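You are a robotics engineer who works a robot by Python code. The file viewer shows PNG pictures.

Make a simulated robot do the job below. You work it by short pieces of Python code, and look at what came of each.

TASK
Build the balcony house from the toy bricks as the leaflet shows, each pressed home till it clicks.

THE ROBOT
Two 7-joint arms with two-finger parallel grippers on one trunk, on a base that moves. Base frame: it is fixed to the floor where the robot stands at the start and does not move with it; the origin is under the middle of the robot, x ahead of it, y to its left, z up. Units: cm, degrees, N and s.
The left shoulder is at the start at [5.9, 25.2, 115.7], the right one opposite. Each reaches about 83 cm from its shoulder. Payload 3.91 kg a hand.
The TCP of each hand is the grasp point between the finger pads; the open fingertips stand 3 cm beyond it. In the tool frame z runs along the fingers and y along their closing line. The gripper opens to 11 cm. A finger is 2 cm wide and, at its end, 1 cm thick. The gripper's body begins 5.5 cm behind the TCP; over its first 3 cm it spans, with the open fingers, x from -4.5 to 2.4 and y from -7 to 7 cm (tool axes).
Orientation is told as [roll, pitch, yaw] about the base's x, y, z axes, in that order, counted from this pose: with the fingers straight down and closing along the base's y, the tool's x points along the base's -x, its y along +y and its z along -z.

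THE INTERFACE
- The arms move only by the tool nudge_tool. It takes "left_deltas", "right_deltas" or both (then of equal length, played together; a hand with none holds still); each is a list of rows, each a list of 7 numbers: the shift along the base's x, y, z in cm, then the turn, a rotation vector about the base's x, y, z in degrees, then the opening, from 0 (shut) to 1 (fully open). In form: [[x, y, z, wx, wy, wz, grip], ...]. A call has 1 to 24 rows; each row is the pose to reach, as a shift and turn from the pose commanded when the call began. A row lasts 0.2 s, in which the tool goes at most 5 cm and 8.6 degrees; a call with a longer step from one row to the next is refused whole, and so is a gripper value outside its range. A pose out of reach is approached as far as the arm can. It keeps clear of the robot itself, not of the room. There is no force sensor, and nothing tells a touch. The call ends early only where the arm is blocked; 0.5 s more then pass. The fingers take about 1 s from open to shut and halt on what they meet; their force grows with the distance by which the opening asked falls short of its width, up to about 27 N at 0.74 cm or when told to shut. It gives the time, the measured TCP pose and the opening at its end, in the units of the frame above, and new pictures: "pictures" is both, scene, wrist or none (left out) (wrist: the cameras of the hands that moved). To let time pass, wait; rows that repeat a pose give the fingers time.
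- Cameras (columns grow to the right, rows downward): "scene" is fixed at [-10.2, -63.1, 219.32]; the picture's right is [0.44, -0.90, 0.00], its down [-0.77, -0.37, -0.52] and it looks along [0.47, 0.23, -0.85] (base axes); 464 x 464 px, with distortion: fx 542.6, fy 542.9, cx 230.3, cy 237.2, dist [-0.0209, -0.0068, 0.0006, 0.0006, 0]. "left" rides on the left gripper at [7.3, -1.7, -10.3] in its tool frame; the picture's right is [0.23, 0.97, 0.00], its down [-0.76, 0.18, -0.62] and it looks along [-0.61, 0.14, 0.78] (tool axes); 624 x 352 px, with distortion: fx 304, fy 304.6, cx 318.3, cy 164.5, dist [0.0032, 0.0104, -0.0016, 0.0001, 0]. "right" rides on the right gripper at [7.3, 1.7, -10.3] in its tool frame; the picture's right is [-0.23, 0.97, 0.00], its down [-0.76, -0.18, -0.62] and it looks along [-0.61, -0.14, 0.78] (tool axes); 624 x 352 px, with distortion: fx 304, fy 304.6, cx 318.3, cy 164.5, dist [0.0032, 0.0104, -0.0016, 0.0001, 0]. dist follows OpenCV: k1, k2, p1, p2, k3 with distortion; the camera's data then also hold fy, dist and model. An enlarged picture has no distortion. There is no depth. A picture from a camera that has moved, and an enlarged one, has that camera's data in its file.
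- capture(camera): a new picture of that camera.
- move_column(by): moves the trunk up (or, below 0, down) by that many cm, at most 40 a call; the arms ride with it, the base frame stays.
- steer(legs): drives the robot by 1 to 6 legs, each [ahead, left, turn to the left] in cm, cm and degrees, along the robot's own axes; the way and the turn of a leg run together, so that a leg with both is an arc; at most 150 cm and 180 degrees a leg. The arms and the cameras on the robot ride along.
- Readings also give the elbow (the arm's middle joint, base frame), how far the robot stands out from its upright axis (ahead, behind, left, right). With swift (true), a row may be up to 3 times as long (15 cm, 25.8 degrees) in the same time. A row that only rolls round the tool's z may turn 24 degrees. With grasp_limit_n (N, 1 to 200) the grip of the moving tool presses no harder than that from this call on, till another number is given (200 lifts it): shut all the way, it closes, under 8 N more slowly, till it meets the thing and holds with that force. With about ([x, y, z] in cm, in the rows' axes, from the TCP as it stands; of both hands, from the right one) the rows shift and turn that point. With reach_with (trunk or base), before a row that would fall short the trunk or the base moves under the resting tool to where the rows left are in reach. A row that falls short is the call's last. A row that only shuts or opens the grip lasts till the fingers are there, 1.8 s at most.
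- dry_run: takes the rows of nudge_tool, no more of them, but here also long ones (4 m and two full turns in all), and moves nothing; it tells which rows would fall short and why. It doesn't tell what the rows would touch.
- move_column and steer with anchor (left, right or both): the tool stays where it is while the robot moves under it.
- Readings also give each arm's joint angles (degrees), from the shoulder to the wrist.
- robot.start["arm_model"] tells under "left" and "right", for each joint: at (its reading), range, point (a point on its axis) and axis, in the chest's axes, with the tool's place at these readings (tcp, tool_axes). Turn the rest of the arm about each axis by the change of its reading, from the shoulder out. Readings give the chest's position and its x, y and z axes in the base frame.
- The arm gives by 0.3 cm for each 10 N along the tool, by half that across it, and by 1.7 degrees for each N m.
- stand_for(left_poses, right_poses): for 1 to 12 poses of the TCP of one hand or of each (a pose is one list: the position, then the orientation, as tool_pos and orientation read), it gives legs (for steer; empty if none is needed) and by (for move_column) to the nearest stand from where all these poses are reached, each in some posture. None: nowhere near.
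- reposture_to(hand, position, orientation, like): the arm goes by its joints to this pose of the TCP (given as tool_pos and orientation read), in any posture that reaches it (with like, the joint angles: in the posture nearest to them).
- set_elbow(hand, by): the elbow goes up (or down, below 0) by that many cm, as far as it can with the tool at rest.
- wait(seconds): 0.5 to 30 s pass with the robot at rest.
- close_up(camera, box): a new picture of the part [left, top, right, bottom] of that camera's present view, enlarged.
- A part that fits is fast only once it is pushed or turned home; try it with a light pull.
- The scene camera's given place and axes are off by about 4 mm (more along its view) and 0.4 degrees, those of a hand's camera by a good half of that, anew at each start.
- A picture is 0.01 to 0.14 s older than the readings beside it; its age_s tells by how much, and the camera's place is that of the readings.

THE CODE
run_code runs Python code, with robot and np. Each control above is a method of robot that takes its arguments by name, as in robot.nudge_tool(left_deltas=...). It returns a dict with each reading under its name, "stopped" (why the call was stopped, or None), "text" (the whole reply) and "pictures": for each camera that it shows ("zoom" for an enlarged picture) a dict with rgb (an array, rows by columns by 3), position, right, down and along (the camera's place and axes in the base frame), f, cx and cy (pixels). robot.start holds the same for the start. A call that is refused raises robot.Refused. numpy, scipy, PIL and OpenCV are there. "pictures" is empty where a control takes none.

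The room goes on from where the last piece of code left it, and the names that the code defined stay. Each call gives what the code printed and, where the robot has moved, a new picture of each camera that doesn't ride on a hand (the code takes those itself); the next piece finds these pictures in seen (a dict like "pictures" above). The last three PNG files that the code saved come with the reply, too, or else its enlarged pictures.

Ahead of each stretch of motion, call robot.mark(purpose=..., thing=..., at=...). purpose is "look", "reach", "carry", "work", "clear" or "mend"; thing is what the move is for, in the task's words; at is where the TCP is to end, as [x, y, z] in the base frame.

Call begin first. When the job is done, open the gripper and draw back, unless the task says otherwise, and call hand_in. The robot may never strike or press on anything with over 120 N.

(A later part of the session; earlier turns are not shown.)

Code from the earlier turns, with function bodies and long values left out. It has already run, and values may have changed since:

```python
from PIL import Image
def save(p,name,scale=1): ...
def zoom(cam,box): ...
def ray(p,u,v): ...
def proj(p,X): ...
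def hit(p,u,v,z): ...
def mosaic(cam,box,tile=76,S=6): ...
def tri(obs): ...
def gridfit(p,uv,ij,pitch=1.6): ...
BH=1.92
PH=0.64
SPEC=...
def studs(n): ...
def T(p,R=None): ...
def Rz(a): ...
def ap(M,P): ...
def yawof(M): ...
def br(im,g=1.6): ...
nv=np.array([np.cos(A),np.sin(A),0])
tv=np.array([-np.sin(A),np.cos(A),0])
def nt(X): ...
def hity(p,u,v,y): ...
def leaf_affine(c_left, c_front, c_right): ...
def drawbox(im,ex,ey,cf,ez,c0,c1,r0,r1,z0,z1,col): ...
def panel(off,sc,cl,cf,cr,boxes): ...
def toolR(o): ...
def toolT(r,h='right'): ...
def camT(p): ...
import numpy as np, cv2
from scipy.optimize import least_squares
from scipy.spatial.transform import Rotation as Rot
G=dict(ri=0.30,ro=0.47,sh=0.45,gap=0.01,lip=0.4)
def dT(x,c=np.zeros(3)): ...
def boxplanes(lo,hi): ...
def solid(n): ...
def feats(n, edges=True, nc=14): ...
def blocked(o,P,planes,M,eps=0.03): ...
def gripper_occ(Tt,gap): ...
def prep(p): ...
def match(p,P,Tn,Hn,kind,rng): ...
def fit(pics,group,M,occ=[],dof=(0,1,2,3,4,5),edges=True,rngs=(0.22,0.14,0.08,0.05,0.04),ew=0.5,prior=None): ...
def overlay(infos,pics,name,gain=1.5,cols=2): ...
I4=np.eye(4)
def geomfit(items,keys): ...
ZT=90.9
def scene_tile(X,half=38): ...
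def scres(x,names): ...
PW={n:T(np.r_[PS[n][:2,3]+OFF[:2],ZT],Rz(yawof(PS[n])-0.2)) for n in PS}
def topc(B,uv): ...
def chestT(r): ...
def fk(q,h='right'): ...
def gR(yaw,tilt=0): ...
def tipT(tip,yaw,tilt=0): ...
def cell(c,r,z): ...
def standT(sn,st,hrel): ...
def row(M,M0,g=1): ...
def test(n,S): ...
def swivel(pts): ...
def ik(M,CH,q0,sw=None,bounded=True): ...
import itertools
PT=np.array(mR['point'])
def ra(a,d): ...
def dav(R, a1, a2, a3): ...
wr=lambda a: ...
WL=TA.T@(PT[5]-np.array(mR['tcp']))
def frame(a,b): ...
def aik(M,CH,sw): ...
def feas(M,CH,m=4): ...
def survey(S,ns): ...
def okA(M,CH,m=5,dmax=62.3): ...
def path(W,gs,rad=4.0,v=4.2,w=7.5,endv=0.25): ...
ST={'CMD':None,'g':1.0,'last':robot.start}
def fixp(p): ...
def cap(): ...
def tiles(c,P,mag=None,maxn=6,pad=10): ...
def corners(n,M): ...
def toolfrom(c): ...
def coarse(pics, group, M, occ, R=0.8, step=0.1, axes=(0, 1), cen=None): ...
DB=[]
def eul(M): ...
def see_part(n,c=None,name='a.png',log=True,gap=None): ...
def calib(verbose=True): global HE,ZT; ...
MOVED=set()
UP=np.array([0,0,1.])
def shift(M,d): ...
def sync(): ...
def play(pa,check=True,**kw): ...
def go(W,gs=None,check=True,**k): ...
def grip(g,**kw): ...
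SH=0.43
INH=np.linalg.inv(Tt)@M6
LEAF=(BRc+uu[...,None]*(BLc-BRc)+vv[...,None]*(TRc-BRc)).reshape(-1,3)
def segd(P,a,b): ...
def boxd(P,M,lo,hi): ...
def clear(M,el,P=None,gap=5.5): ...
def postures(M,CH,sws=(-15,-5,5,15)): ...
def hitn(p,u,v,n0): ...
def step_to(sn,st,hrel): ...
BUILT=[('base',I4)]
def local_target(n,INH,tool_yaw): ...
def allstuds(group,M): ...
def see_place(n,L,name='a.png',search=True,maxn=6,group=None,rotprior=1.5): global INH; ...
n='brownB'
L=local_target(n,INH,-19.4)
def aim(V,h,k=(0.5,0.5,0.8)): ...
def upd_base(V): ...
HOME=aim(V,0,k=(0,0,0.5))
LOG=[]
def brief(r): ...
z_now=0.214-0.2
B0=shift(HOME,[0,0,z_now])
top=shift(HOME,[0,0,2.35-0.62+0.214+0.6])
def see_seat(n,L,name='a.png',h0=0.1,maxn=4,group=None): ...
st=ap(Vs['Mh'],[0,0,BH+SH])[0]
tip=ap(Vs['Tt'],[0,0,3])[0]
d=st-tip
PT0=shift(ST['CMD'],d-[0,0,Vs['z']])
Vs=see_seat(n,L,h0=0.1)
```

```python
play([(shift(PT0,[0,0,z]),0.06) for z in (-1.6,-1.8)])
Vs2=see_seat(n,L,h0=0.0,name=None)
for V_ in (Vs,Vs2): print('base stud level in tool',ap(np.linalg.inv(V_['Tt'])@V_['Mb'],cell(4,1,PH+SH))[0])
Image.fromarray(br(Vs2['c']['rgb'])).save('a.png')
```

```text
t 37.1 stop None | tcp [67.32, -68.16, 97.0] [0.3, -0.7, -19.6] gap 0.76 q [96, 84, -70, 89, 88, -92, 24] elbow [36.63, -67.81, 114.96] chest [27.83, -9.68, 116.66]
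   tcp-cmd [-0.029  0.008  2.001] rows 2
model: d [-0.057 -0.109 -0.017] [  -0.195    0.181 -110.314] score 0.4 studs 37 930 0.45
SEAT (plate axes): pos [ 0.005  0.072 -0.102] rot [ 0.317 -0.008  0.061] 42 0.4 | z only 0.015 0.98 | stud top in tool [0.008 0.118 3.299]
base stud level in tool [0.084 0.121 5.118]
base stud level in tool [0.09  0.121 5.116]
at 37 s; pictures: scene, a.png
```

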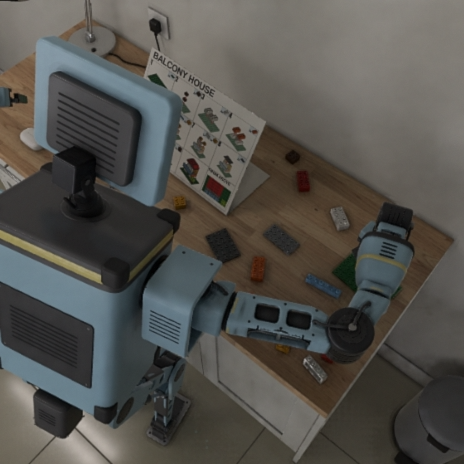

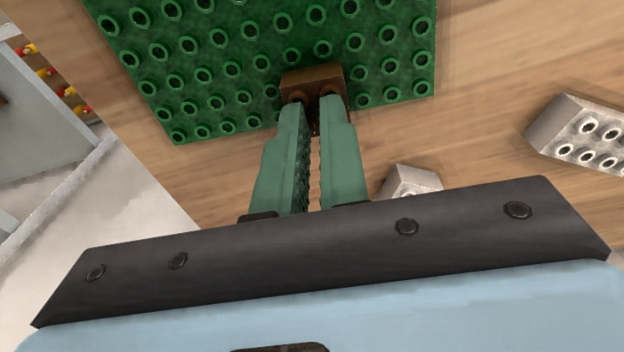

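```python
upd_base(Vs2); b0=np.linalg.inv(Vs2['Tt'])@Vs2['Mb']
robot.mark(purpose='clear',thing='brown 2x2 brick (step 2)',at=shift(PT0,[0,0,3])[:3,3].tolist())
play([(shift(PT0,[0,0,z]),g) for z,g in ((-1.3,.06),(-0.8,.06),(-0.4,.06),(-0.1,.06),(0.2,.06),(0.8,.06),(1.8,.35),(2.6,.7))])
Vs=see_seat(n,L,h0=0.0)
print(ST['last']['right_tool_pos'],ap(np.linalg.inv(Vs['Tt'])@Vs['Mb'],cell(4,1,PH+SH))[0])
# per feature residuals of the brick placed at its nominal home
Mh=Vs['Mb']@L; ph=[o[0] for o in Vs['ih']['obs']]
M_,i_=fit(ph,[(n,I4)],Mh,gripper_occ(Vs['Tt'],ST['last']['right_finger_gap']),dof=(2,),rngs=(.08,.06),prior=[1e3]*6)
for p_,i,q_,nr,w in i_['obs']:
    P=ap(M_,i_['F'][i,:3]); e=((q_-proj(p_,P))*nr).sum(1); sc=p_['f']/((P-p_['position'])@p_['along'])
    for kind in (0,1):
        for k in np.unique(i_['F'][i][i_['F'][i,9]==kind,10]):
            m=(i_['F'][i,9]==kind)&(i_['F'][i,10]==k)
            if kind==0: print('hole',k,np.linalg.lstsq(np.c_[nr[m],np.ones(m.sum())],e[m]/sc[m],rcond=None)[0])
            else: print('edge',k,(np.median(e[m]/sc[m])*nr[m].mean(0)),m.sum())
```

```text
t 39.2 stop None | tcp [67.22, -68.11, 99.4] [0.0, 0.1, -19.5] gap 7.69 q [98, 84, -67, 89, 88, -97, 25] elbow [36.27, -67.98, 114.83] chest [28.08, -10.05, 116.66]
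   tcp-cmd [-0.129  0.058  0.001] rows 8
model: d [-0.041  0.09   0.016] [  -0.185    0.222 -110.212] score 0.4 studs 36 935 0.43
SEAT (plate axes): pos [ 0.013  0.01  -0.047] rot [-0.279 -0.228 -0.2  ] 113 0.33 | z only -0.001 0.38 | stud top in tool [-0.     0.101  5.733]
[67.22, -68.11, 99.4] [0.019 0.112 7.606]
hole 0.0 [ 0.001 -0.002 -0.005]
hole 1.0 [ 0.004  0.002 -0.003]
hole 2.0 [-0.    -0.003 -0.003]
hole 3.0 [-0.002  0.    -0.002]
at 39 s; pictures: scene, a.png
```

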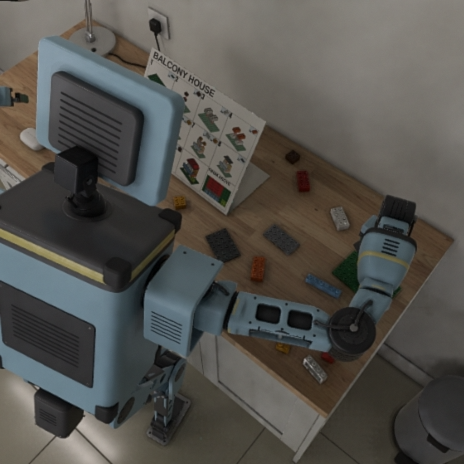

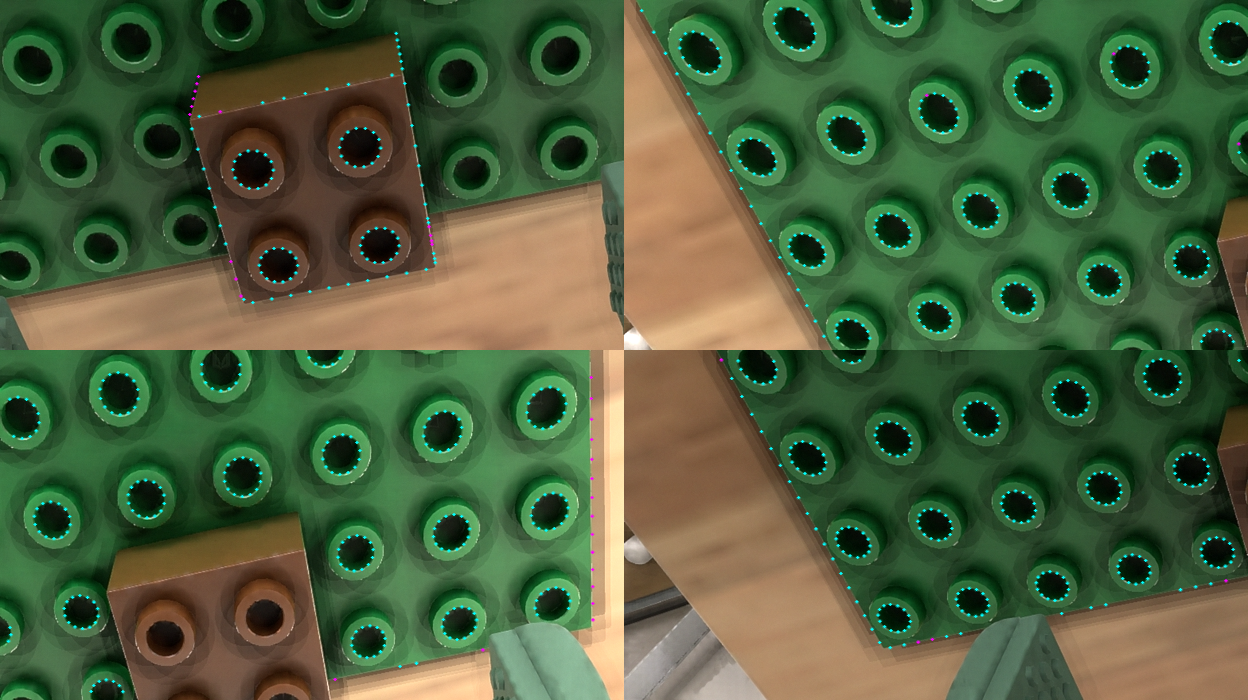

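```python
def resid(n,pics,Mh,occ):
    M_,i_=fit(pics,[(n,I4)],Mh,occ,dof=(2,),rngs=(.08,.06,.07),prior=[1e3]*6); F=i_['F']
    for p_,i,q_,nr,w in i_['obs']:
        P=ap(M_,F[i,:3]); e=((q_-proj(p_,P))*nr).sum(1); sc=p_['f']/((P-p_['position'])@p_['along']); cen=proj(p_,ap(M_,[0,0,SPEC[n][2]*.7]))[0]
        out=np.sign(((proj(p_,P)-cen)*nr).sum(1))
        for k in np.unique(F[i][F[i,9]==1,10]):
            m=(F[i,9]==1)&(F[i,10]==k); print('edge',k,F[i][m,:3].mean(0),'outward %.3f'%np.median((e*out/sc)[m]),m.sum())
occ=gripper_occ(Vs['Tt'],ST['last']['right_finger_gap'])
resid(n,ph,Mh,occ)
for mag in (2.2,3,4):
  for k in range(2):
    pp=tiles(Vs['c'],corners(n,Mh),mag=mag,pad=8)
    for e_ in (True,False):
        M_,i_=fit(pp,[(n,I4)],Mh,occ,edges=e_,rngs=(.1,.06,.04,.04),prior=[.3,.3,.3,1.5,1.5,1.5]); E=np.linalg.inv(Mh)@M_
        print(mag,e_,Vs['Mb'][:3,:3].T@(M_[:3,3]-Mh[:3,3]),np.degrees(Rot.from_matrix(E[:3,:3]).as_rotvec()),i_['rms'])
```

```text
edge 0.0 [ 0.   -1.59  1.92] outward 0.000 10
edge 1.0 [0.   1.59 1.92] outward 0.006 10
edge 2.0 [-1.59  0.    1.92] outward -0.045 10
edge 3.0 [1.59 0.   1.92] outward -0.015 10
edge 5.0 [0.   1.59 0.  ] outward -0.002 10
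edge 6.0 [-1.59  -0.124  0.   ] outward -0.038 9
edge 8.0 [-1.59  1.59  0.96] outward -0.003 6
edge 9.0 [1.59 1.59 0.96] outward -0.033 6
edge 10.0 [-1.59 -1.59  0.96] outward -0.026 6
edge 11.0 [ 1.59 -1.59  1.76] outward 0.016 1
2.2 True [ 0.012  0.067 -0.125] [ 0.092 -0.398 -0.112] 0.38
2.2 False [ 0.006  0.027 -0.068] [ 0.086 -0.065 -0.049] 0.25
2.2 True [ 0.012  0.066 -0.126] [ 0.093 -0.357 -0.11 ] 0.37
2.2 False [ 0.006  0.028 -0.07 ] [ 0.094 -0.076 -0.046] 0.25
3 True [ 0.007  0.061 -0.097] [ 0.097 -0.533 -0.097] 0.42
3 False [ 0.     0.007 -0.024] [ 0.076 -0.023 -0.088] 0.27
3 True [ 0.007  0.061 -0.097] [ 0.09  -0.518 -0.095] 0.4
3 False [ 0.     0.009 -0.026] [ 0.077 -0.034 -0.087] 0.25
4 True [ 0.005  0.067 -0.098] [ 0.1   -0.522 -0.096] 0.44
4 False [ 0.003  0.02  -0.036] [-0.013 -0.062 -0.118] 0.32
4 True [ 0.005  0.067 -0.098] [ 0.1   -0.534 -0.099] 0.44
4 False [ 0.004  0.02  -0.037] [-0.02  -0.06  -0.118] 0.31
at 39 s; pictures: 288_zoom.png, 289_zoom.png, 290_zoom.png
```

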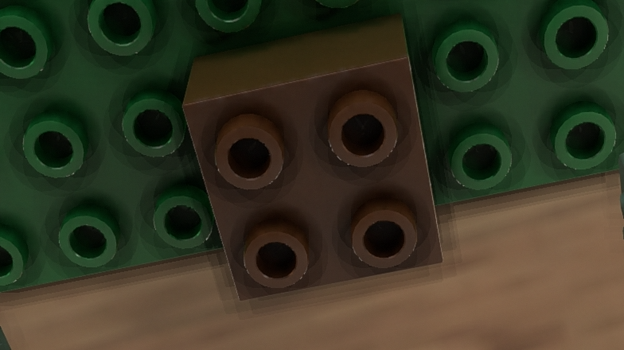

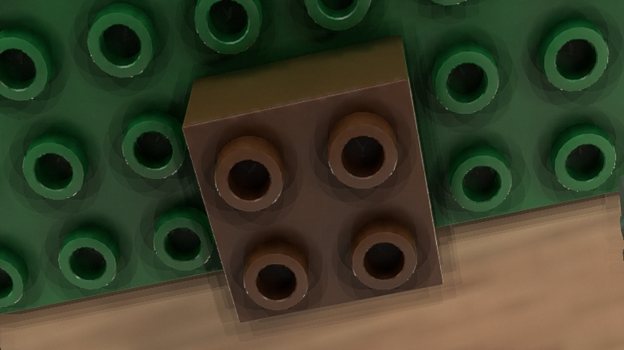

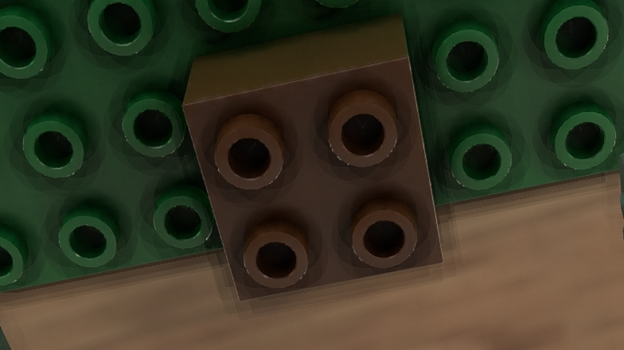

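```python
lib2=r'''
def fit(pics,group,M,occ=[],dof=(0,1,2,3,4,5),edges=True,rngs=(0.22,0.14,0.08,0.05,0.04),ew=0.3,prior=None,Mprior=None):
    F=[]
    for gi,(n,L) in enumerate(group):
        f=feats(n,edges,nc=24 if len(group)==1 and len(studs(n))<=8 else 12); nx,ny,h,k=SPEC[n]
        o=np.zeros((len(f),3)); e=f[:,9]==1
        o[e,0]=np.sign(f[e,0])*(abs(f[e,0])>nx*.8-G['gap']-1e-4); o[e,1]=np.sign(f[e,1])*(abs(f[e,1])>ny*.8-G['gap']-1e-4)
        f[:,:3]=ap(L,f[:,:3]); f[:,3:6]=f[:,3:6]@L[:3,:3].T; f[:,6:9]=f[:,6:9]@L[:3,:3].T; F.append(np.c_[f,np.full(len(f),gi),o@L[:3,:3].T])
    F=np.vstack(F); dof=list(dof); M=M.copy(); M0=M.copy() if Mprior is None else Mprior; nu=np.zeros(2); nd=len(dof)
    for it,rng in enumerate(rngs):
        P=ap(M,F[:,:3]); Tn=F[:,3:6]@M[:3,:3].T; Hn=F[:,6:9]@M[:3,:3].T; On=F[:,12:15]@M[:3,:3].T; obs=[]; cache={}
        for p in pics:
            key=tuple(p['position'])
            if key not in cache:
                v=((P-p['position'])@p['along'])>1
                for n,L in group: v&=~blocked(p['position'],P,solid(n),M@L,0.008)
                for pl,Mo in occ: v&=~blocked(p['position'],P,pl,Mo,0)
                cache[key]=v
            v=cache[key].copy()
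            if it<2 and len(rngs)>2 and (v&(F[:,9]==0)).sum()>30: v&=F[:,9]==0
            vi=np.where(v)[0]
            if len(vi)==0: continue
            idx,q,nr,w=match(p,P[vi],Tn[vi],Hn[vi],F[vi,9],rng)
            if len(idx): obs.append((p,vi[idx],q,nr,w*np.where(F[vi[idx],9]==0,1,ew)))
        if not obs: return M,dict(n=0,rms=9,obs=[],F=F,M=M,sd=np.full(6,9.),nu=nu,inl=0)
        c=np.vstack([P[o[1]] for o in obs]).mean(0)
        def res(x):
            y=np.zeros(6); y[dof]=x[:nd]; D=dT(y,c)
            out=[((proj(p,ap(D,P[i]+x[nd]*Hn[i]+x[nd+1]*On[i]))-q)*nr).sum(1)*w for p,i,q,nr,w in obs]
            E=D@M@np.linalg.inv(M0); pr_=np.r_[ap(E,c)[0]-c,np.degrees(Rot.from_matrix(E[:3,:3]).as_rotvec())]
            out.append(pr_*(np.array([.3,.3,.3,.1,.1,.1]) if prior is None else np.array(prior))); out.append(x[nd:]*[40,30])
            return np.concatenate(out)
        r=least_squares(res,np.zeros(nd+2),loss='soft_l1' if it<2 else 'cauchy',f_scale=0.7,x_scale=np.r_[np.array([.1,.1,.1,1,1,1])[dof],.02,.02])
        y=np.zeros(6); y[dof]=r.x[:nd]; M=dT(y,c)@M; nu=r.x[nd:]
    e=r.fun[:-8]; sd=np.zeros(6); sd[dof]=np.sqrt(np.diag(np.linalg.inv(r.jac.T@r.jac)))[:nd]*1.48*np.median(abs(e))
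    return M,dict(n=len(e),rms=round(float(1.48*np.median(abs(e))),2),obs=obs,F=F,M=M,sd=sd,nu=nu,inl=float((abs(e)<1).mean()))
def gripper_occ(Tt,gap):
    g=gap/2
    return [(boxplanes([-1.08,g-.0,-6],[1.08,g+1.15,3.2]),Tt),(boxplanes([-1.08,-g-1.15,-6],[1.08,-g+.0,3.2]),Tt),
            (boxplanes([-1.25,g+.3,-6],[1.25,g+1.7,1.0]),Tt),(boxplanes([-1.25,-g-1.7,-6],[1.25,-g-.3,1.0]),Tt),
            (boxplanes([-4.5,-7,-9],[2.42,7,-5.5]),Tt)]
'''
exec(lib2); G.update(gap=0.028,lip=0.67,ri=0.294,sh=0.43)
for mag in (2.2,3,4):
    pp=tiles(Vs['c'],corners(n,Mh),mag=mag,pad=8)
    for e_ in (True,False):
        M_,i_=fit(pp,[(n,I4)],Mh,occ,edges=e_,rngs=(.1,.06,.04,.04),prior=[.3,.3,.3,1.5,1.5,1.5]); E=np.linalg.inv(Mh)@M_
        print(mag,e_,Vs['Mb'][:3,:3].T@(M_[:3,3]-Mh[:3,3]),np.degrees(Rot.from_matrix(E[:3,:3]).as_rotvec()),i_['rms'],i_['nu'])
overlay([i_],pp,'a.png')
BUILT.append((n,L)); upd_base(Vs)
# redo the calibration with the corrected model
for k,(nn,info) in enumerate(DB):
    pics_=[o[0] for o in info['obs']]
    M_,i_=fit(pics_,[(nn,I4)],info['M'],gripper_occ(toolfrom(pics_[0]),11 if nn!='base' else 3.1),rngs=(.08,.06,.05)); print(nn,M_[:3,3],eul(M_),i_['rms'],i_['nu']); DB[k]=(nn,i_)
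calib()
TIPZ=3.2
def tipT(tip,yaw,tilt=0):
    R=gR(yaw,tilt); return T(np.array(tip)-TIPZ*R[:,2],R)
CH=chestT(ST['last'])
for off in (1.5,2.5):
  for tl in (4,6):
    for h in (0.8,4):
        Mp=PW['brownA']; M=tipT(Mp[:3,3]+[0,0,h]-off*Mp[:3,1],yawof(Mp),tl)
        print(off,tl,h,'d %.1f'%np.linalg.norm(ap(M,WL)[0]-ap(CH,PT[1])[0]),[(sw,float(clear(M,el)['fore'])) for sw,q,el in postures(M,CH)],clear(M,postures(M,CH)[0][2]))
```

```text
2.2 True [ 0.004  0.032 -0.064] [ 0.132 -0.232 -0.064] 0.23 [0.    0.005]
2.2 False [ 0.004  0.022 -0.055] [ 0.106 -0.11  -0.054] 0.22 [0. 0.]
3 True [-0.004  0.011 -0.013] [ 0.157 -0.213 -0.047] 0.28 [-0.001  0.001]
3 False [-0.002 -0.003 -0.001] [ 0.078 -0.037 -0.057] 0.2 [-0.001  0.   ]
4 True [-0.004  0.021 -0.023] [ 0.147 -0.217 -0.095] 0.24 [-0.     0.002]
4 False [ 0.     0.008 -0.012] [ 0.014 -0.04  -0.123] 0.17 [-0.  0.]
slopeB [51.781 -5.254 90.977] [ -0.122  -0.193 -67.334] 0.12 [-0.003 -0.003]
greyB [57.275 11.622 90.984] [  0.142  -0.078 -74.172] 0.17 [-0.006 -0.004]
orangeB [ 43.775 -43.563  90.897] [-0.32  -0.138 29.348] 0.19 [-0.001 -0.01 ]
dark [ 57.112 -29.676  90.941] [-0.345 -0.051 51.537] 0.21 [-0.005 -0.007]
slopeB [52.256 -5.011 90.657] [  0.415   0.372 -66.533] 0.15 [-0.002 -0.001]
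brownB [67.99   6.146 90.921] [-0.289 -0.292 -8.851] 0.16 [ 0.003 -0.007]
base [ 63.908 -68.144  90.889] [  -0.075    0.159 -109.524] 0.2 [-0.002 -0.004]
cam in tool [  7.338   1.853 -10.272] rot(tool) [-0.137  0.229  0.095] ZT 90.844 scene [ 0.031 -1.179 -0.389 -0.036 -0.116 -0.001] chi 0.84 
sd [0.039 0.043 0.131 0.077 0.086 0.108 0.124 0.097 0.063 0.106 0.283 0.263 0.184]
1.5 4 0.8 d 61.6 [(-15, 2.4), (-5, 2.3), (5, 2.2), (15, 2.0)] {'fore': np.float64(2.4), 'body': np.float64(15.1), 'upper': np.float64(9.7), 'cam': np.float64(6.1), 'fing': np.float64(17.9)}
1.5 4 4 d 61.6 [(-15, 1.7), (-5, 1.8), (5, 1.8), (15, 1.7)] {'fore': np.float64(1.7), 'body': np.float64(13.5), 'upper': np.float64(8.1), 'cam': np.float64(4.5), 'fing': np.float64(16.3)}
1.5 6 0.8 d 60.9 [(-15, 2.2), (-5, 2.1), (5, 2.0), (15, 1.8)] {'fore': np.float64(2.2), 'body': np.float64(14.8), 'upper': np.float64(9.3), 'cam': np.float64(5.8), 'fing': np.float64(17.7)}
1.5 6 4 d 60.9 [(-15, 1.5), (-5, 1.5), (5, 1.5), (15, 1.5)] {'fore': np.float64(1.5), 'body': np.float64(13.2), 'upper': np.float64(7.7), 'cam': np.float64(4.2), 'fing': np.float64(16.1)}
2.5 4 0.8 d 61.3 [(-15, 3.1), (-5, 3.1), (5, 2.9), (15, 2.8)] {'fore': np.float64(3.1), 'body': np.float64(15.1), 'upper': np.float64(9.7), 'cam': np.float64(6.1), 'fing': np.float64(17.9)}
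2.5 4 4 d 61.2 [(-15, 2.5), (-5, 2.5), (5, 2.5), (15, 2.5)] {'fore': np.float64(2.5), 'body': np.float64(13.5), 'upper': np.float64(8.1), 'cam': np.float64(4.5), 'fing': np.float64(16.3)}
2.5 6 0.8 d 60.5 [(-15, 2.9), (-5, 2.9), (5, 2.8), (15, 2.6)] {'fore': np.float64(2.9), 'body': np.float64(14.8), 'upper': np.float64(9.3), 'cam': np.float64(5.8), 'fing': np.float64(17.7)}
2.5 6 4 d 60.5 [(-15, 2.5), (-5, 2.5), (5, 2.5), (15, 2.4)] {'fore': np.float64(2.5), 'body': np.float64(13.2), 'upper': np.float64(7.7), 'cam': np.float64(4.2), 'fing': np.float64(16.1)}
at 39 s; pictures: a.png
```

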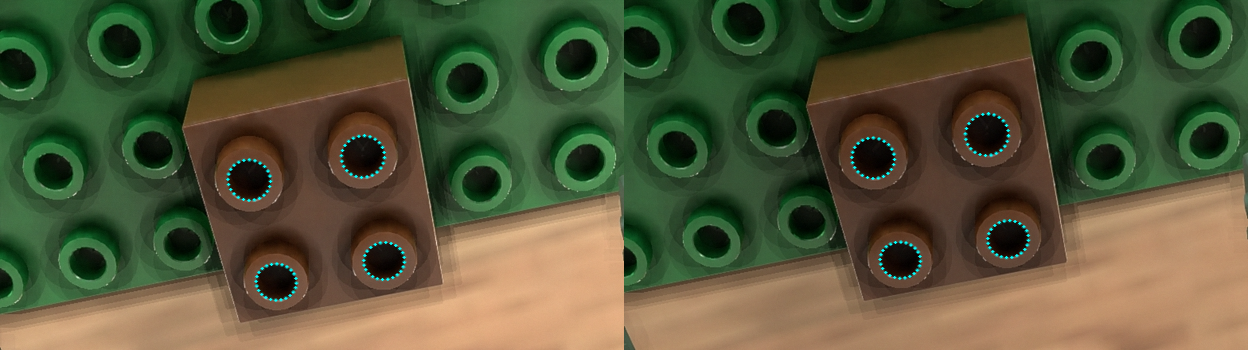

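```python
def cloud(n):
    nx,ny,h,k=SPEC[n]; a,b=nx*.8,ny*.8; P=[]
    xs=np.linspace(-a,a,nx*4+1); ys=np.linspace(-b,b,ny*4+1)
    for z in np.linspace(0,h,max(2,int(h/.5)+1)):
        P+=[(x,s*b,z) for x in xs for s in(-1,1)]+[(s*a,y,z) for y in ys for s in(-1,1)]
    P+=[(x,y,h) for x in xs[::2] for y in ys[::2]]
    P=np.array(P)
    if k=='s': P[:,2]=np.minimum(P[:,2],h+np.minimum(P[:,1],0)*(h-.67)/1.6)
    if k=='r': r_=np.hypot(P[:,0],P[:,1]); P[:,:2]*=np.minimum(1,1.6/np.maximum(r_,1e-6))[:,None]
    e=np.array([[np.cos(t),np.sin(t),0] for t in np.arange(8)*np.pi/4])*.47
    return np.vstack([P,(studs(n)[:,None]+e).reshape(-1,3)])
CL={n:cloud(n) for n in SPEC}
def world_clouds(skip=()):
    built={n:PW['base']@L for n,L in BUILT}; o={n:ap(built.get(n,PW[n]),CL[n]) for n in SPEC if n not in skip}
    o['leaflet']=LEAF; return o
def hand_boxes(gap):
    g=gap/2
    return {'tip':[([-1.05,g,1],[1.05,g+1.05,TIPZ]),([-1.05,-g-1.05,1],[1.05,-g,TIPZ])],'finger':[([-1.25,g,-6],[1.25,g+1.7,1.1]),([-1.25,-g-1.7,-6],[1.25,-g,1.1])],
            'body':[([-4.5,-max(6.2,g+1.7),-9],[2.5,max(6.2,g+1.7),-5.3]),([-5,-6,-15],[5,6,-9])],'cam':[([2,-0.8,-14],[10,4.2,-8.2])]}
def pathcheck(pa,skip=(),held=None,show=2.0):
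    Wd=world_clouds(skip); best={}; CH=chestT(ST['last']); prev=(ST['CMD'],ST['g']); seq=[]
    for M,g in pa:
        seq+=[(T((prev[0][:3,3]+M[:3,3])/2,M[:3,:3]),g),(M,g)]; prev=(M,g)
    for i,(M,g) in enumerate(seq):
        gap=g*11.02 if held is None else ST['last']['right_finger_gap']
        B=[(k,M,lo,hi) for k,bs in hand_boxes(gap).items() for lo,hi in bs]
        if held: nx,ny,h,_=SPEC[held]; B.append(('held',M@INH,[-nx*.8,-ny*.8,0],[nx*.8,ny*.8,h]))
        for k,Mb,lo,hi in B:
            cs=ap(Mb,list(itertools.product(*zip(lo,hi))))
            for key,d in ((( k,'wall'),105.4-(cs@nv).max()),((k,'table'),cs[:,2].min()-ZT)):
                if d<best.get(key,(9,))[0]: best[key]=(d,i//2)
            for nn,P in Wd.items():
                if nn!='leaflet' and np.linalg.norm(P[0,:2]-M[:2,3])>30: continue
                d=boxd(P,Mb,lo,hi)
                if d<best.get((k,nn),(9,))[0]: best[(k,nn)]=(d,i//2)
        ps=postures(M,CH,(-5,))
        if ps:
            d=clear(M,ps[0][2])['fore']
            if d<best.get(('fore','leaflet'),(9,))[0]: best[('fore','leaflet')]=(d,i//2)
    print('clearances:',', '.join(f'{a}-{b} {d:.2f}@{i}' for (a,b),(d,i) in sorted(best.items(),key=lambda t:t[1][0]) if d<show or (b in('leaflet','wall') and d<4)),'| rows',len(pa))
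    return min([d for d,i in best.values()])
def plan(W,gs=None,**k):
    gs=[ST['g']]*len(W) if gs is None else gs
    return path([ST['CMD']]+W,[ST['g']]+list(gs),**k)
def ntp(n_,t_,h): return n_*nv+t_*tv+(ZT+h)*UP
n='brownA'; Mp=PW[n]; yw=yawof(Mp); off=1.2
Gp=tipT(Mp[:3,3]+[0,0,.95]-off*Mp[:3,1]+0.2*Mp[:3,0],yw,5); g=7.1/11.02
pa=plan([tipT(ntp(93,-33,5.5),yw,4),shift(Gp,[0,0,3.0])],[g,g],rad=12)
pathcheck(pa+[(shift(Gp,[0,0,1.5]),g),(Gp,g)])
```

```text
clearances: tip-brownA 0.75@14, finger-red 0.83@14, tip-table 0.86@14, tip-red 0.89@14, finger-brownA 1.24@14, body-wall 1.31@13, fore-leaflet 1.50@12 | rows 15
at 39 s; pictures: none, as the robot has not moved
```

```python
def see_part(n,c=None,name='a.png',log=True,R=.7):
    c=c or cap(); Tt=toolfrom(c); occ=gripper_occ(Tt,ST['last']['right_finger_gap'])
    pics=tiles(c,corners(n,PW[n]),pad=14,maxn=4)
    M,s=coarse(pics,[(n,I4)],PW[n],occ,R=R)
    M6,info6=fit(pics,[(n,I4)],M,occ,rngs=(.15,.1,.06,.05))
    X=np.linalg.inv(Tt)@M6
    print(n,'score',s,'d',M6[:3,3]-PW[n][:3,3],'rp',eul(M6)[:2],'dyaw %.2f'%wr(yawof(M6)-yawof(PW[n])),info6['n'],info6['rms'],'| in tool',X[:3,3])
    if name: overlay([info6],pics,name)
    assert s>0.1 and info6['rms']<0.5,'part not found'
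    if log and n not in MOVED: DB.append((n,info6))
    return dict(M=M6,X=X,Tt=Tt,c=c,info=info6)
robot.mark(purpose='reach',thing='second brown 2x2 brick (step 2)',at=Gp[:3,3].tolist())
play(pa)
Vp=see_part(n); save(Vp['c'],'b.png')
pz=zoom('scene',[230,90,330,190]); Image.fromarray(br(pz['rgb'],1.5)).save('c.png')
```

```text
t 42.1 stop None | tcp [92.78, -36.06, 97.93] [0.0, -4.8, -23.1] gap 7.11 q [109, 21, -72, 45, 71, -94, 45] elbow [62.01, -44.43, 113.57] chest [28.07, -10.05, 116.66]
   tcp-cmd [-0.219  0.245 -0.052] rows 13
brownA score 0.36 d [ 0.133 -0.137  0.033] rp [-0.125  0.375] dyaw -0.11 158 0.24 | in tool [0.159 1.065 7.24 ]
at 42 s; pictures: scene, a.png, b.png, c.png
```

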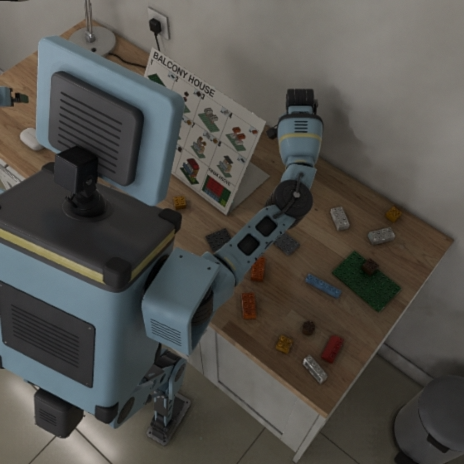

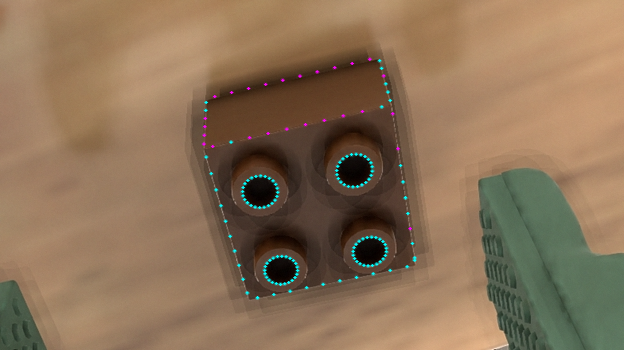

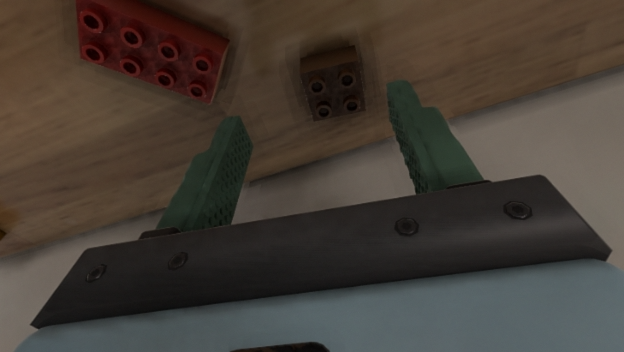

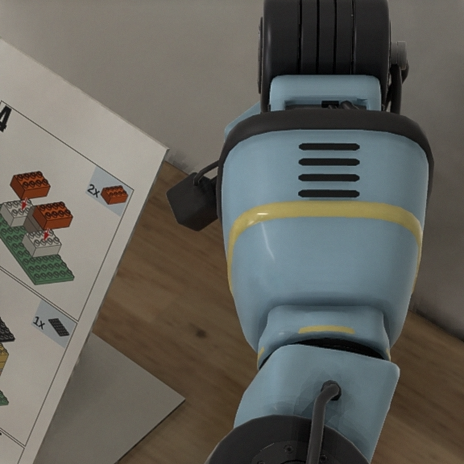

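```python
def flat_est(n,Vp,w=0.6):
    M=Vp['M']; top=ap(M,[0,0,SPEC[n][2]])[0]; d=top[:2]-PW[n][:2,3]; dy=wr(yawof(M)-yawof(PW[n]))
    if np.linalg.norm(d)>0.45 or abs(dy)>1.5 or n in MOVED: w=1
    return T([*(PW[n][:2,3]+w*d),ZT],Rz(yawof(PW[n])+max(w,.8)*dy))
def see_held(n,X0,name='a.png',R=.3):
    global INH
    c=cap(); Tt=toolfrom(c); occ=gripper_occ(Tt,ST['last']['right_finger_gap']); Mh=Tt@X0
    ph=tiles(c,corners(n,Mh),pad=10,maxn=4); Mh,s=coarse(ph,[(n,I4)],Mh,occ,R=R,step=.075)
    Mh2,ih=fit(ph,[(n,I4)],Mh,occ,rngs=(.15,.1,.06,.04),prior=[.3,.3,.3,1,1,.3],ew=.15)
    INH=np.linalg.inv(Tt)@Mh2; print('held',n,'score',s,'in tool',INH[:3,3],'rp world',eul(Mh2)[:2],'vs before',INH[:3,3]-X0[:3,3],np.degrees(Rot.from_matrix(INH[:3,:3]@X0[:3,:3].T).as_rotvec()),ih['n'],ih['rms'])
    if name: overlay([ih],ph,name)
    assert s>0.1 and ih['rms']<0.5,'held part not found'
def close_on(n,g=0):
    Vq=see_part(n,log=False,name=None,R=.4); X=Vq['X']; grip(g); X0=X.copy(); X0[1,3]=0
    see_held(n,X0); MOVED.add(n)
PW[n]=flat_est(n,Vp); Mp=PW[n]
Gp=tipT(Mp[:3,3]+[0,0,.95]-1.2*Mp[:3,1]+0.1*Mp[:3,0],yawof(Mp),5)
pa=plan([Gp],v=1.8); pathcheck(pa); play(pa)
close_on(n)
```

```text
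clearances: tip-brownA 0.75@3, finger-red 0.82@3, tip-table 0.86@3, tip-red 0.86@3, finger-brownA 1.25@3, body-wall 1.30@3, fore-leaflet 1.50@0 | rows 4
t 43.3 stop None | tcp [93.07, -36.17, 94.97] [-0.1, -4.9, -23.0] gap 7.11 q [107, 20, -72, 43, 70, -91, 44] elbow [62.24, -43.77, 112.26] chest [28.07, -10.05, 116.66]
   tcp-cmd [ 0.077  0.178 -0.012] rows 4
brownA score 0.38 d [-0.047  0.094  0.018] rp [-0.04   0.215] dyaw -0.01 316 0.21 | in tool [0.326 1.043 4.176]
t 44.1 stop None | tcp [93.06, -36.21, 94.98] [-0.2, -4.9, -23.0] gap 3.05 q [107, 20, -72, 43, 70, -91, 44] elbow [62.24, -43.77, 112.26] chest [28.07, -10.06, 116.66]
   tcp-cmd [ 0.067  0.138 -0.002] rows 1
held brownA score 0.36 in tool [ 0.297 -0.032  4.219] rp world [-0.102 -0.145] vs before [-0.029 -0.032  0.043] [ 0.055 -0.356 -0.116] 138 0.23
at 44 s; pictures: scene, a.png
```

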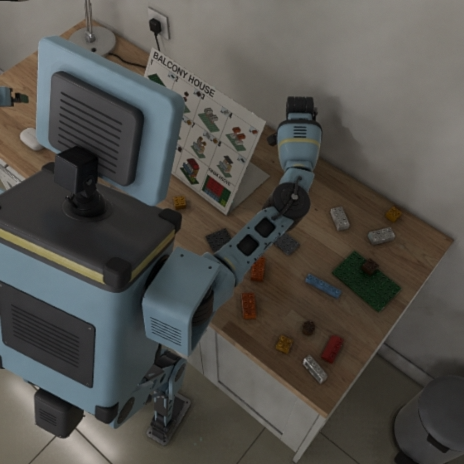

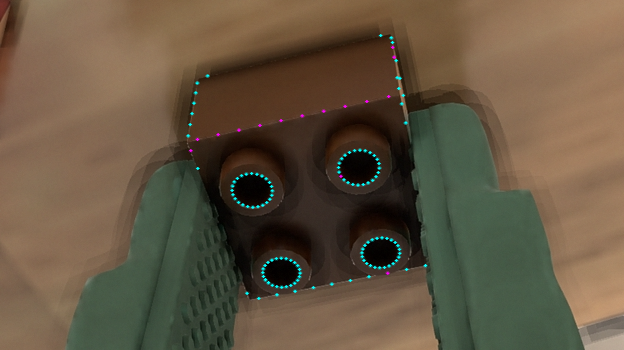

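```python
def vis_studs(c,group,Mb,occ2):
    S_=allstuds(group,Mb); v=np.ones(len(S_),bool)
    for n2,L2 in group: v&=~blocked(c['position'],S_,solid(n2),Mb@L2)
    for pl_,Mo in occ2: v&=~blocked(c['position'],S_,pl_,Mo,0)
    uv=proj(c,S_); v&=(uv[:,0]>8)&(uv[:,0]<616)&(uv[:,1]>5)&(uv[:,1]<300)
    return S_[v]
def partocc(n,M):
    nx,ny,h,k=SPEC[n]
    return [(solid(n)+[0,0,0,.05],M)]+[(boxplanes(s+[-.5,-.5,-SH],s+[.5,.5,0.02]),M) for s in studs(n)]
def see_model(c,occ2,maxn=6,R=.5,group=None):
    group=group or BUILT; Mb=PW['base']; S_=vis_studs(c,group,Mb,occ2)
    pb=tiles(c,S_,mag=3.5,pad=22,maxn=maxn); Mb,s=coarse(pb,group,Mb,occ2,R=R)
    Mb2,ib=fit(pb,group,Mb,occ2,rngs=(.15,.1,.06,.05),ew=.15,prior=[.3,.3,.3,1,1,.3])
    print('model: d',Mb2[:3,3]-PW['base'][:3,3],eul(Mb2),'score',s,'studs',len(S_),ib['n'],ib['rms'],'sd',ib['sd'][[0,2,3,5]])
    assert s>0.12 and ib['rms']<0.5,'model not found'
    return Mb2,ib,pb
def rel(Mb,L,Mh):
    R=Mb[:3,:3]; return R.T@(Mh[:3,3]-(Mb@L)[:3,3]),np.degrees(Rot.from_matrix(R.T@Mh[:3,:3]@(Mb@L)[:3,:3].T@R).as_rotvec())
def see_place(n,L,name='a.png',maxn=6,slip=0):
    global INH
    c=cap(); Tt=toolfrom(c); occ=gripper_occ(Tt,ST['last']['right_finger_gap']); Mh=Tt@INH
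    ph=tiles(c,corners(n,Mh),pad=10,maxn=4)
    if slip: Mh,s=coarse(ph,[(n,I4)],Mh,occ,R=slip,step=.075,axes=(0,2),cen=Tt[:3,:3].T)
    oneD=len({round(s[1],2) for s in studs(n)})==1
    Mh2,ih=fit(ph,[(n,I4)],Mh,occ,rngs=(.15,.1,.06,.04),prior=[.3,.3,.3,1,1,1],ew=.4 if oneD else .1)
    Mb2,ib,pb=see_model(c,occ+partocc(n,Mh2),maxn); X=np.linalg.inv(Tt)@Mh2; pos,rot=rel(Mb2,L,Mh2)
    print('held: in tool',X[:3,3],'moved',X[:3,3]-INH[:3,3],np.degrees(Rot.from_matrix(X[:3,:3]@INH[:3,:3].T).as_rotvec()),ih['n'],ih['rms'])
    print('HELD vs HOME: pos',pos,'rot',rot)
    if name: overlay([ih,ib],(ph[:1]+pb)[:4],name)
    assert ih['rms']<0.5,'held part lost'
    INH=X
    return dict(c=c,Tt=Tt,Mh=Mh2,Mb=Mb2,ih=ih,ib=ib,L=L,pos=pos,rot=rot)
def upd_base(V,w=0.6):
    M=V['Mb']; d=M[:3,3]-PW['base'][:3,3]; dy=wr(yawof(M)-yawof(PW['base']))
    if np.linalg.norm(d)>0.3: w=0.9
    PW['base']=T(PW['base'][:3,3]+d*[w,w,.3],Rz(yawof(PW['base'])+.8*dy))
def slowdown(pa,H,hs):
    return pa+[(shift(H,[0,0,h]),pa[-1][1]) for h in hs]
n='brownA'; L=local_target(n,INH,-19.4); Th=PW['base']@L@np.linalg.inv(INH)
robot.mark(purpose='carry',thing='second brown 2x2 brick (step 2)',at=Th[:3,3].tolist())
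C=ST['CMD']
pa=plan([shift(C,[0,0,3.6]),T(ntp(92,-32,10.5),C[:3,:3]),shift(Th,[0,0,4.5]),shift(Th,[0,0,1.5])],rad=[1.5,10,2.5],endv=.25)
pa=slowdown(pa,Th,(1.0,))
pathcheck(pa,skip=(n,),held=n); play(pa)
V=see_place(n,L)
```

```text
clearances: held-brownB 0.57@14, held-table 0.59@0, body-wall 1.30@0, tip-brownB 1.54@14, tip-table 1.55@0, held-red 1.69@2, fore-leaflet 1.70@0, cam-leaflet 3.42@2 | rows 15
t 47.4 stop None | tcp [67.07, -67.84, 98.51] [-0.3, -4.6, -20.7] gap 3.05 q [95, 87, -66, 94, 87, -90, 28] elbow [34.8, -68.24, 115.2] chest [28.16, -10.01, 116.5]
   tcp-cmd [-0.119  0.16  -0.137] rows 15
model: d [-0.058 -0.013  0.002] [  -0.096    0.044 -110.34 ] score 0.4 studs 35 1208 0.21 sd [0.    0.001 0.008 0.003]
held: in tool [ 0.273 -0.027  4.23 ] moved [-0.025  0.006  0.011] [-0.179 -0.292 -0.087] 146 0.2
HELD vs HOME: pos [-0.064 -0.195  0.936] rot [ 0.2   -0.143  0.032]
at 47 s; pictures: scene, a.png
```

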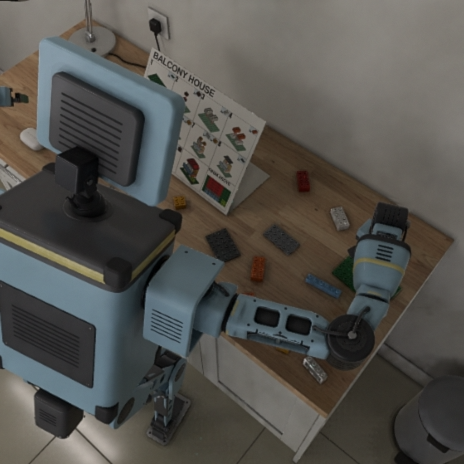

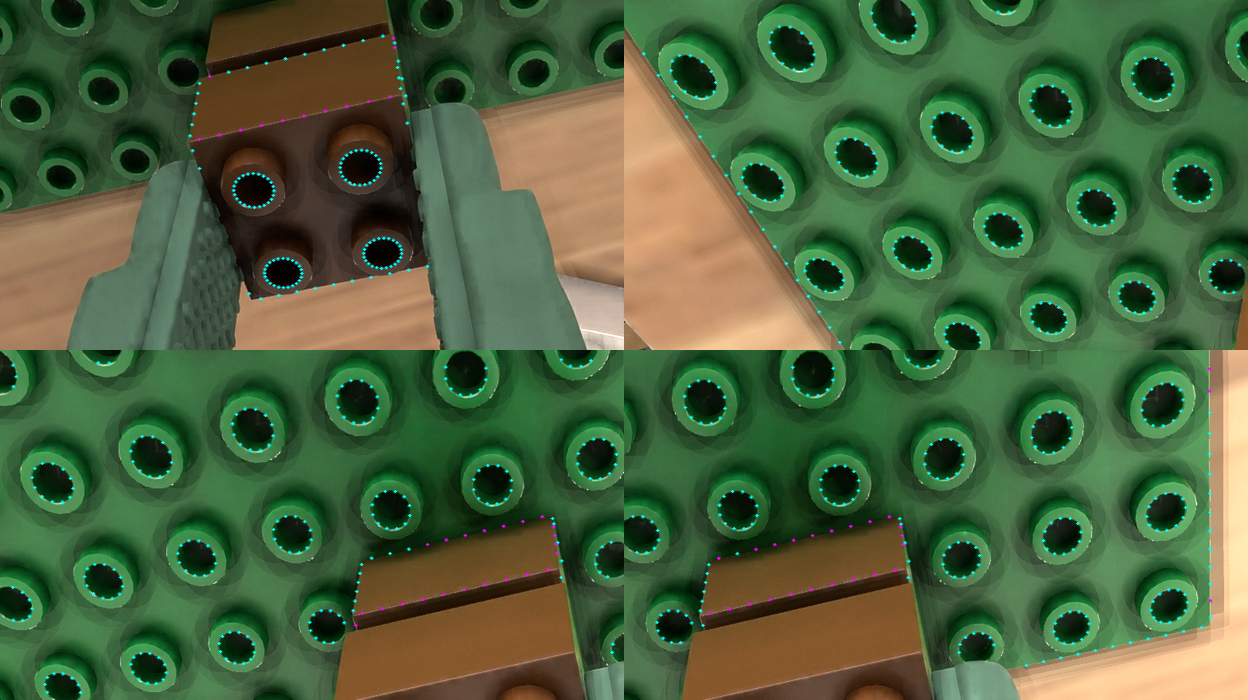

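```python
def trim(V,h,k=(0.6,0.6,0.9),nrows=2):
    M=aim(V,h,k); C=ST['CMD']; rows=[]
    for i in range(nrows):
        s=(i+1)/nrows; p_=C[:3,3]+(M[:3,3]-C[:3,3])*[min(1,s*1.7),min(1,s*1.7),s]; rows.append((T(p_,M[:3,:3]),ST['g']))
    return play(rows,check=False)
upd_base(V); trim(V,0.55)
V=see_place(n,L,maxn=4)
```

```text
t 48.3 stop None | tcp [67.11, -67.97, 98.39] [-0.2, -4.7, -20.7] gap 3.05 q [95, 86, -66, 94, 87, -90, 28] elbow [34.79, -68.24, 115.09] chest [28.15, -10.0, 116.5]
   tcp-cmd [-0.245  0.166  0.13 ] rows 2
model: d [-0.038 -0.034  0.152] [  -0.023    0.077 -110.409] score 0.39 studs 33 950 0.22 sd [0.    0.001 0.01  0.004]
held: in tool [ 0.278 -0.018  4.218] moved [ 0.006  0.008 -0.012] [-0.171  0.002  0.028] 145 0.22
HELD vs HOME: pos [0.095 0.043 0.683] rot [ 0.284  0.039 -0.005]
at 48 s; pictures: scene, a.png
```

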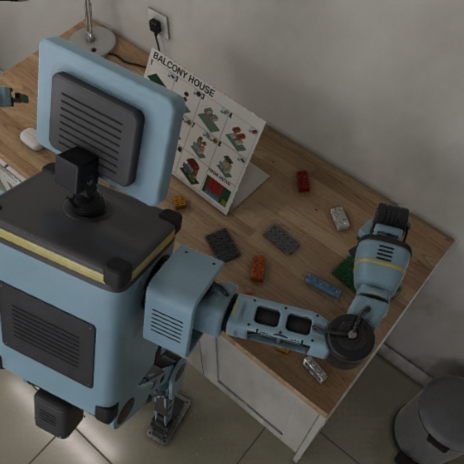

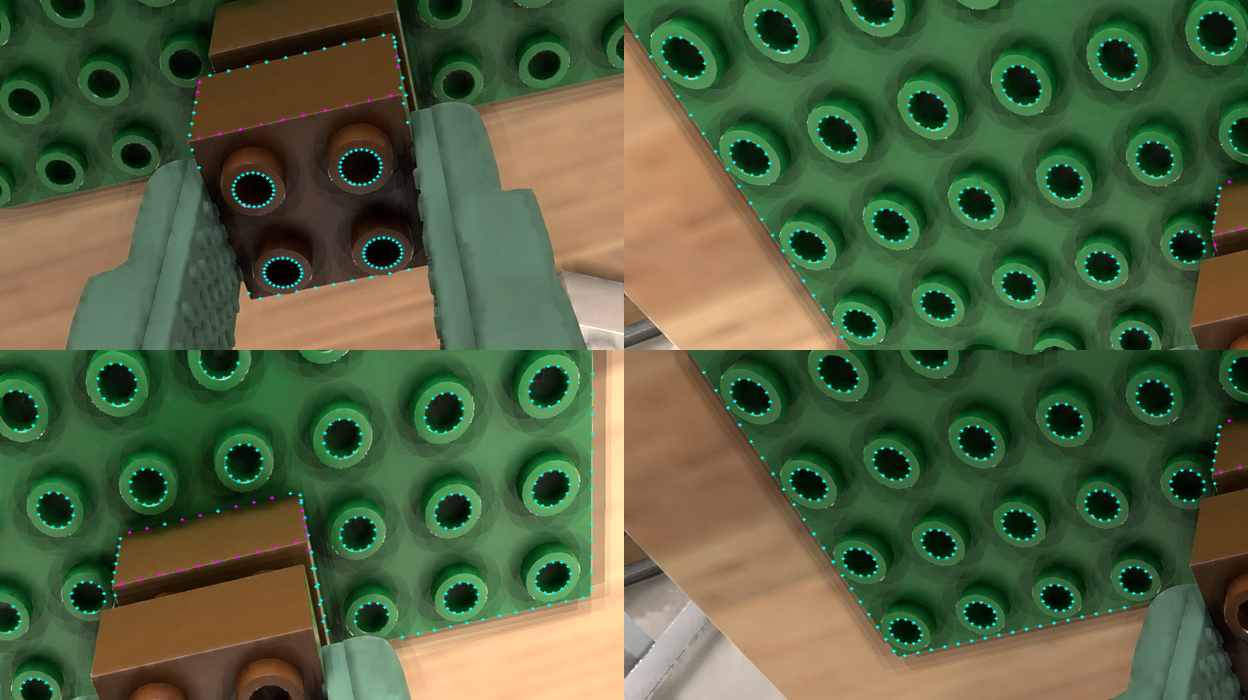

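```python
def press_dir(M):
    # command direction that gives a vertical force with the arm's give (twice as soft along the tool)
    z=M[:3,2]; f=-UP; d=0.5*f+0.5*z*(z@f); return d/abs(d[2])
def insert(V,depth=1.0,h0=0.56):
    global HOME
    HOME=aim(V,0,k=(0.4,0.4,0.8)); d=press_dir(HOME); g=ST['g']
    rows=[(shift(HOME,[0,0,h]),g) for h in (h0,0.36,0.15)]+[(shift(HOME,d*s),g) for s in np.linspace(0,depth,max(2,int(round(depth/.33))+1))[1:]]
    play(rows,check=False)
upd_base(V)
robot.mark(purpose='work',thing='second brown 2x2 brick (step 2): press home',at=aim(V,0)[:3,3].tolist())
insert(V,0.7)
V=see_place(n,L,maxn=3,slip=.3)
```

```text
t 49.5 stop None | tcp [67.23, -67.95, 98.0] [-0.1, -5.0, -20.8] gap 3.05 q [94, 86, -66, 93, 87, -89, 28] elbow [35.11, -68.11, 114.86] chest [27.98, -9.8, 116.45]
   tcp-cmd [-0.151  0.092  1.123] rows 5
model: d [-0.001 -0.003 -0.117] [  -0.061    0.13  -110.418] score 0.39 studs 32 812 0.16 sd [0.    0.001 0.009 0.004]
held: in tool [ 0.281 -0.016  4.213] moved [ 0.003  0.002 -0.005] [ 0.017  0.012 -0.067] 145 0.19
HELD vs HOME: pos [-0.099  0.107  0.388] rot [ 0.46   0.168 -0.013]
at 50 s; pictures: scene, a.png
```

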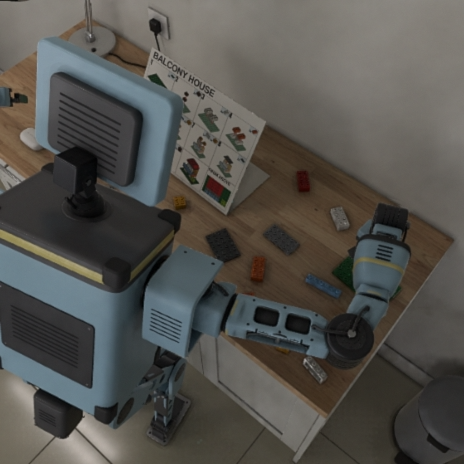

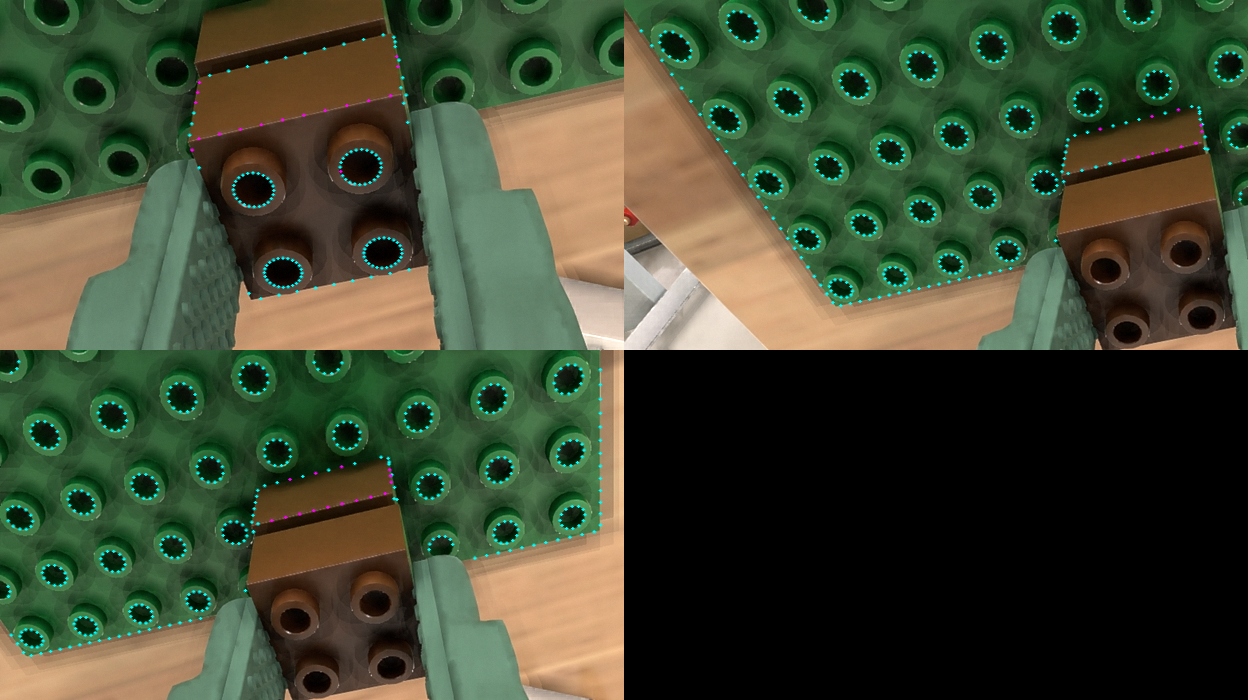

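```python
def plate2w(v): return PW['base'][:3,:3]@np.array(v,float)
corr=plate2w([-V['pos'][0],-V['pos'][1],0])
robot.mark(purpose='mend',thing='second brown 2x2 brick (step 2): seat it on the studs',at=HOME[:3,3].tolist())
play([(shift(HOME,[0,0,-0.3]),0),(shift(HOME,[0,0,0.1]),0),(shift(HOME,.4*corr+[0,0,0.25]),0),(shift(HOME,corr+[0,0,0.25]),0)],check=False)
V=see_place(n,L,maxn=3,name=None)
print('cam-cmd',V['Tt'][:3,3]-ST['CMD'][:3,3])
Image.fromarray(br(V['c']['rgb'])).save('a.png')
```

```text
t 50.6 stop None | tcp [67.39, -68.03, 97.97] [0.2, -4.6, -20.7] gap 3.05 q [94, 86, -66, 93, 87, -89, 27] elbow [35.11, -68.11, 114.86] chest [28.1, -9.87, 116.41]
   tcp-cmd [0.17  0.059 0.143] rows 4
model: d [ 0.059  0.005 -0.128] [  -0.101    0.14  -110.565] score 0.39 studs 33 812 0.18 sd [0.    0.001 0.011 0.005]
held: in tool [ 0.274 -0.025  4.22 ] moved [-0.007 -0.009  0.007] [ 0.193 -0.035  0.102] 145 0.19
HELD vs HOME: pos [-0.091  0.109  0.39 ] rot [0.222 0.268 0.066]
cam-cmd [0.091 0.06  0.126]
at 51 s; pictures: scene, a.png
```

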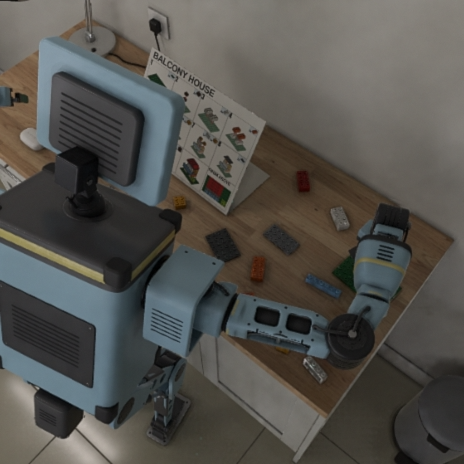

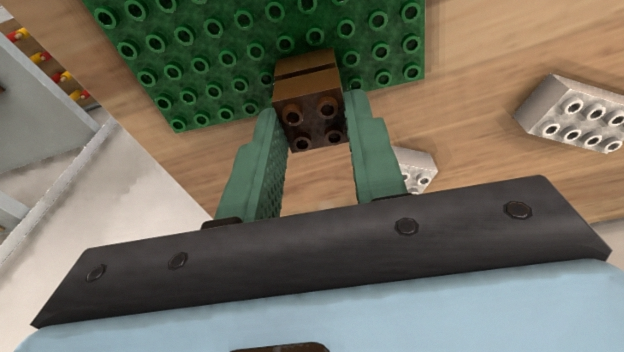

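```python
play([(shift(HOME,corr+[0,0,0.55]),0)],check=False)
V=see_place(n,L,maxn=3,name=None)
print('cam-cmd',V['Tt'][:3,3]-ST['CMD'][:3,3])
Image.fromarray(br(V['c']['rgb'])).save('a.png')
```

```text
t 51.1 stop None | tcp [67.27, -68.17, 98.03] [0.3, -4.4, -20.7] gap 3.05 q [94, 86, -66, 93, 87, -90, 27] elbow [34.93, -68.14, 115.24] chest [28.11, -9.91, 116.4]
   tcp-cmd [ 0.05  -0.081 -0.097] rows 1
model: d [ 0.005  0.085 -0.093] [  -0.059    0.137 -110.614] score 0.39 studs 34 820 0.16 sd [0.    0.001 0.01  0.004]
held: in tool [ 0.272 -0.032  4.222] moved [-0.002 -0.007  0.002] [0.162 0.021 0.016] 145 0.23
HELD vs HOME: pos [-0.016  0.065  0.496] rot [-0.093  0.089  0.028]
cam-cmd [-0.014  0.084 -0.029]
at 51 s; pictures: scene, a.png
```

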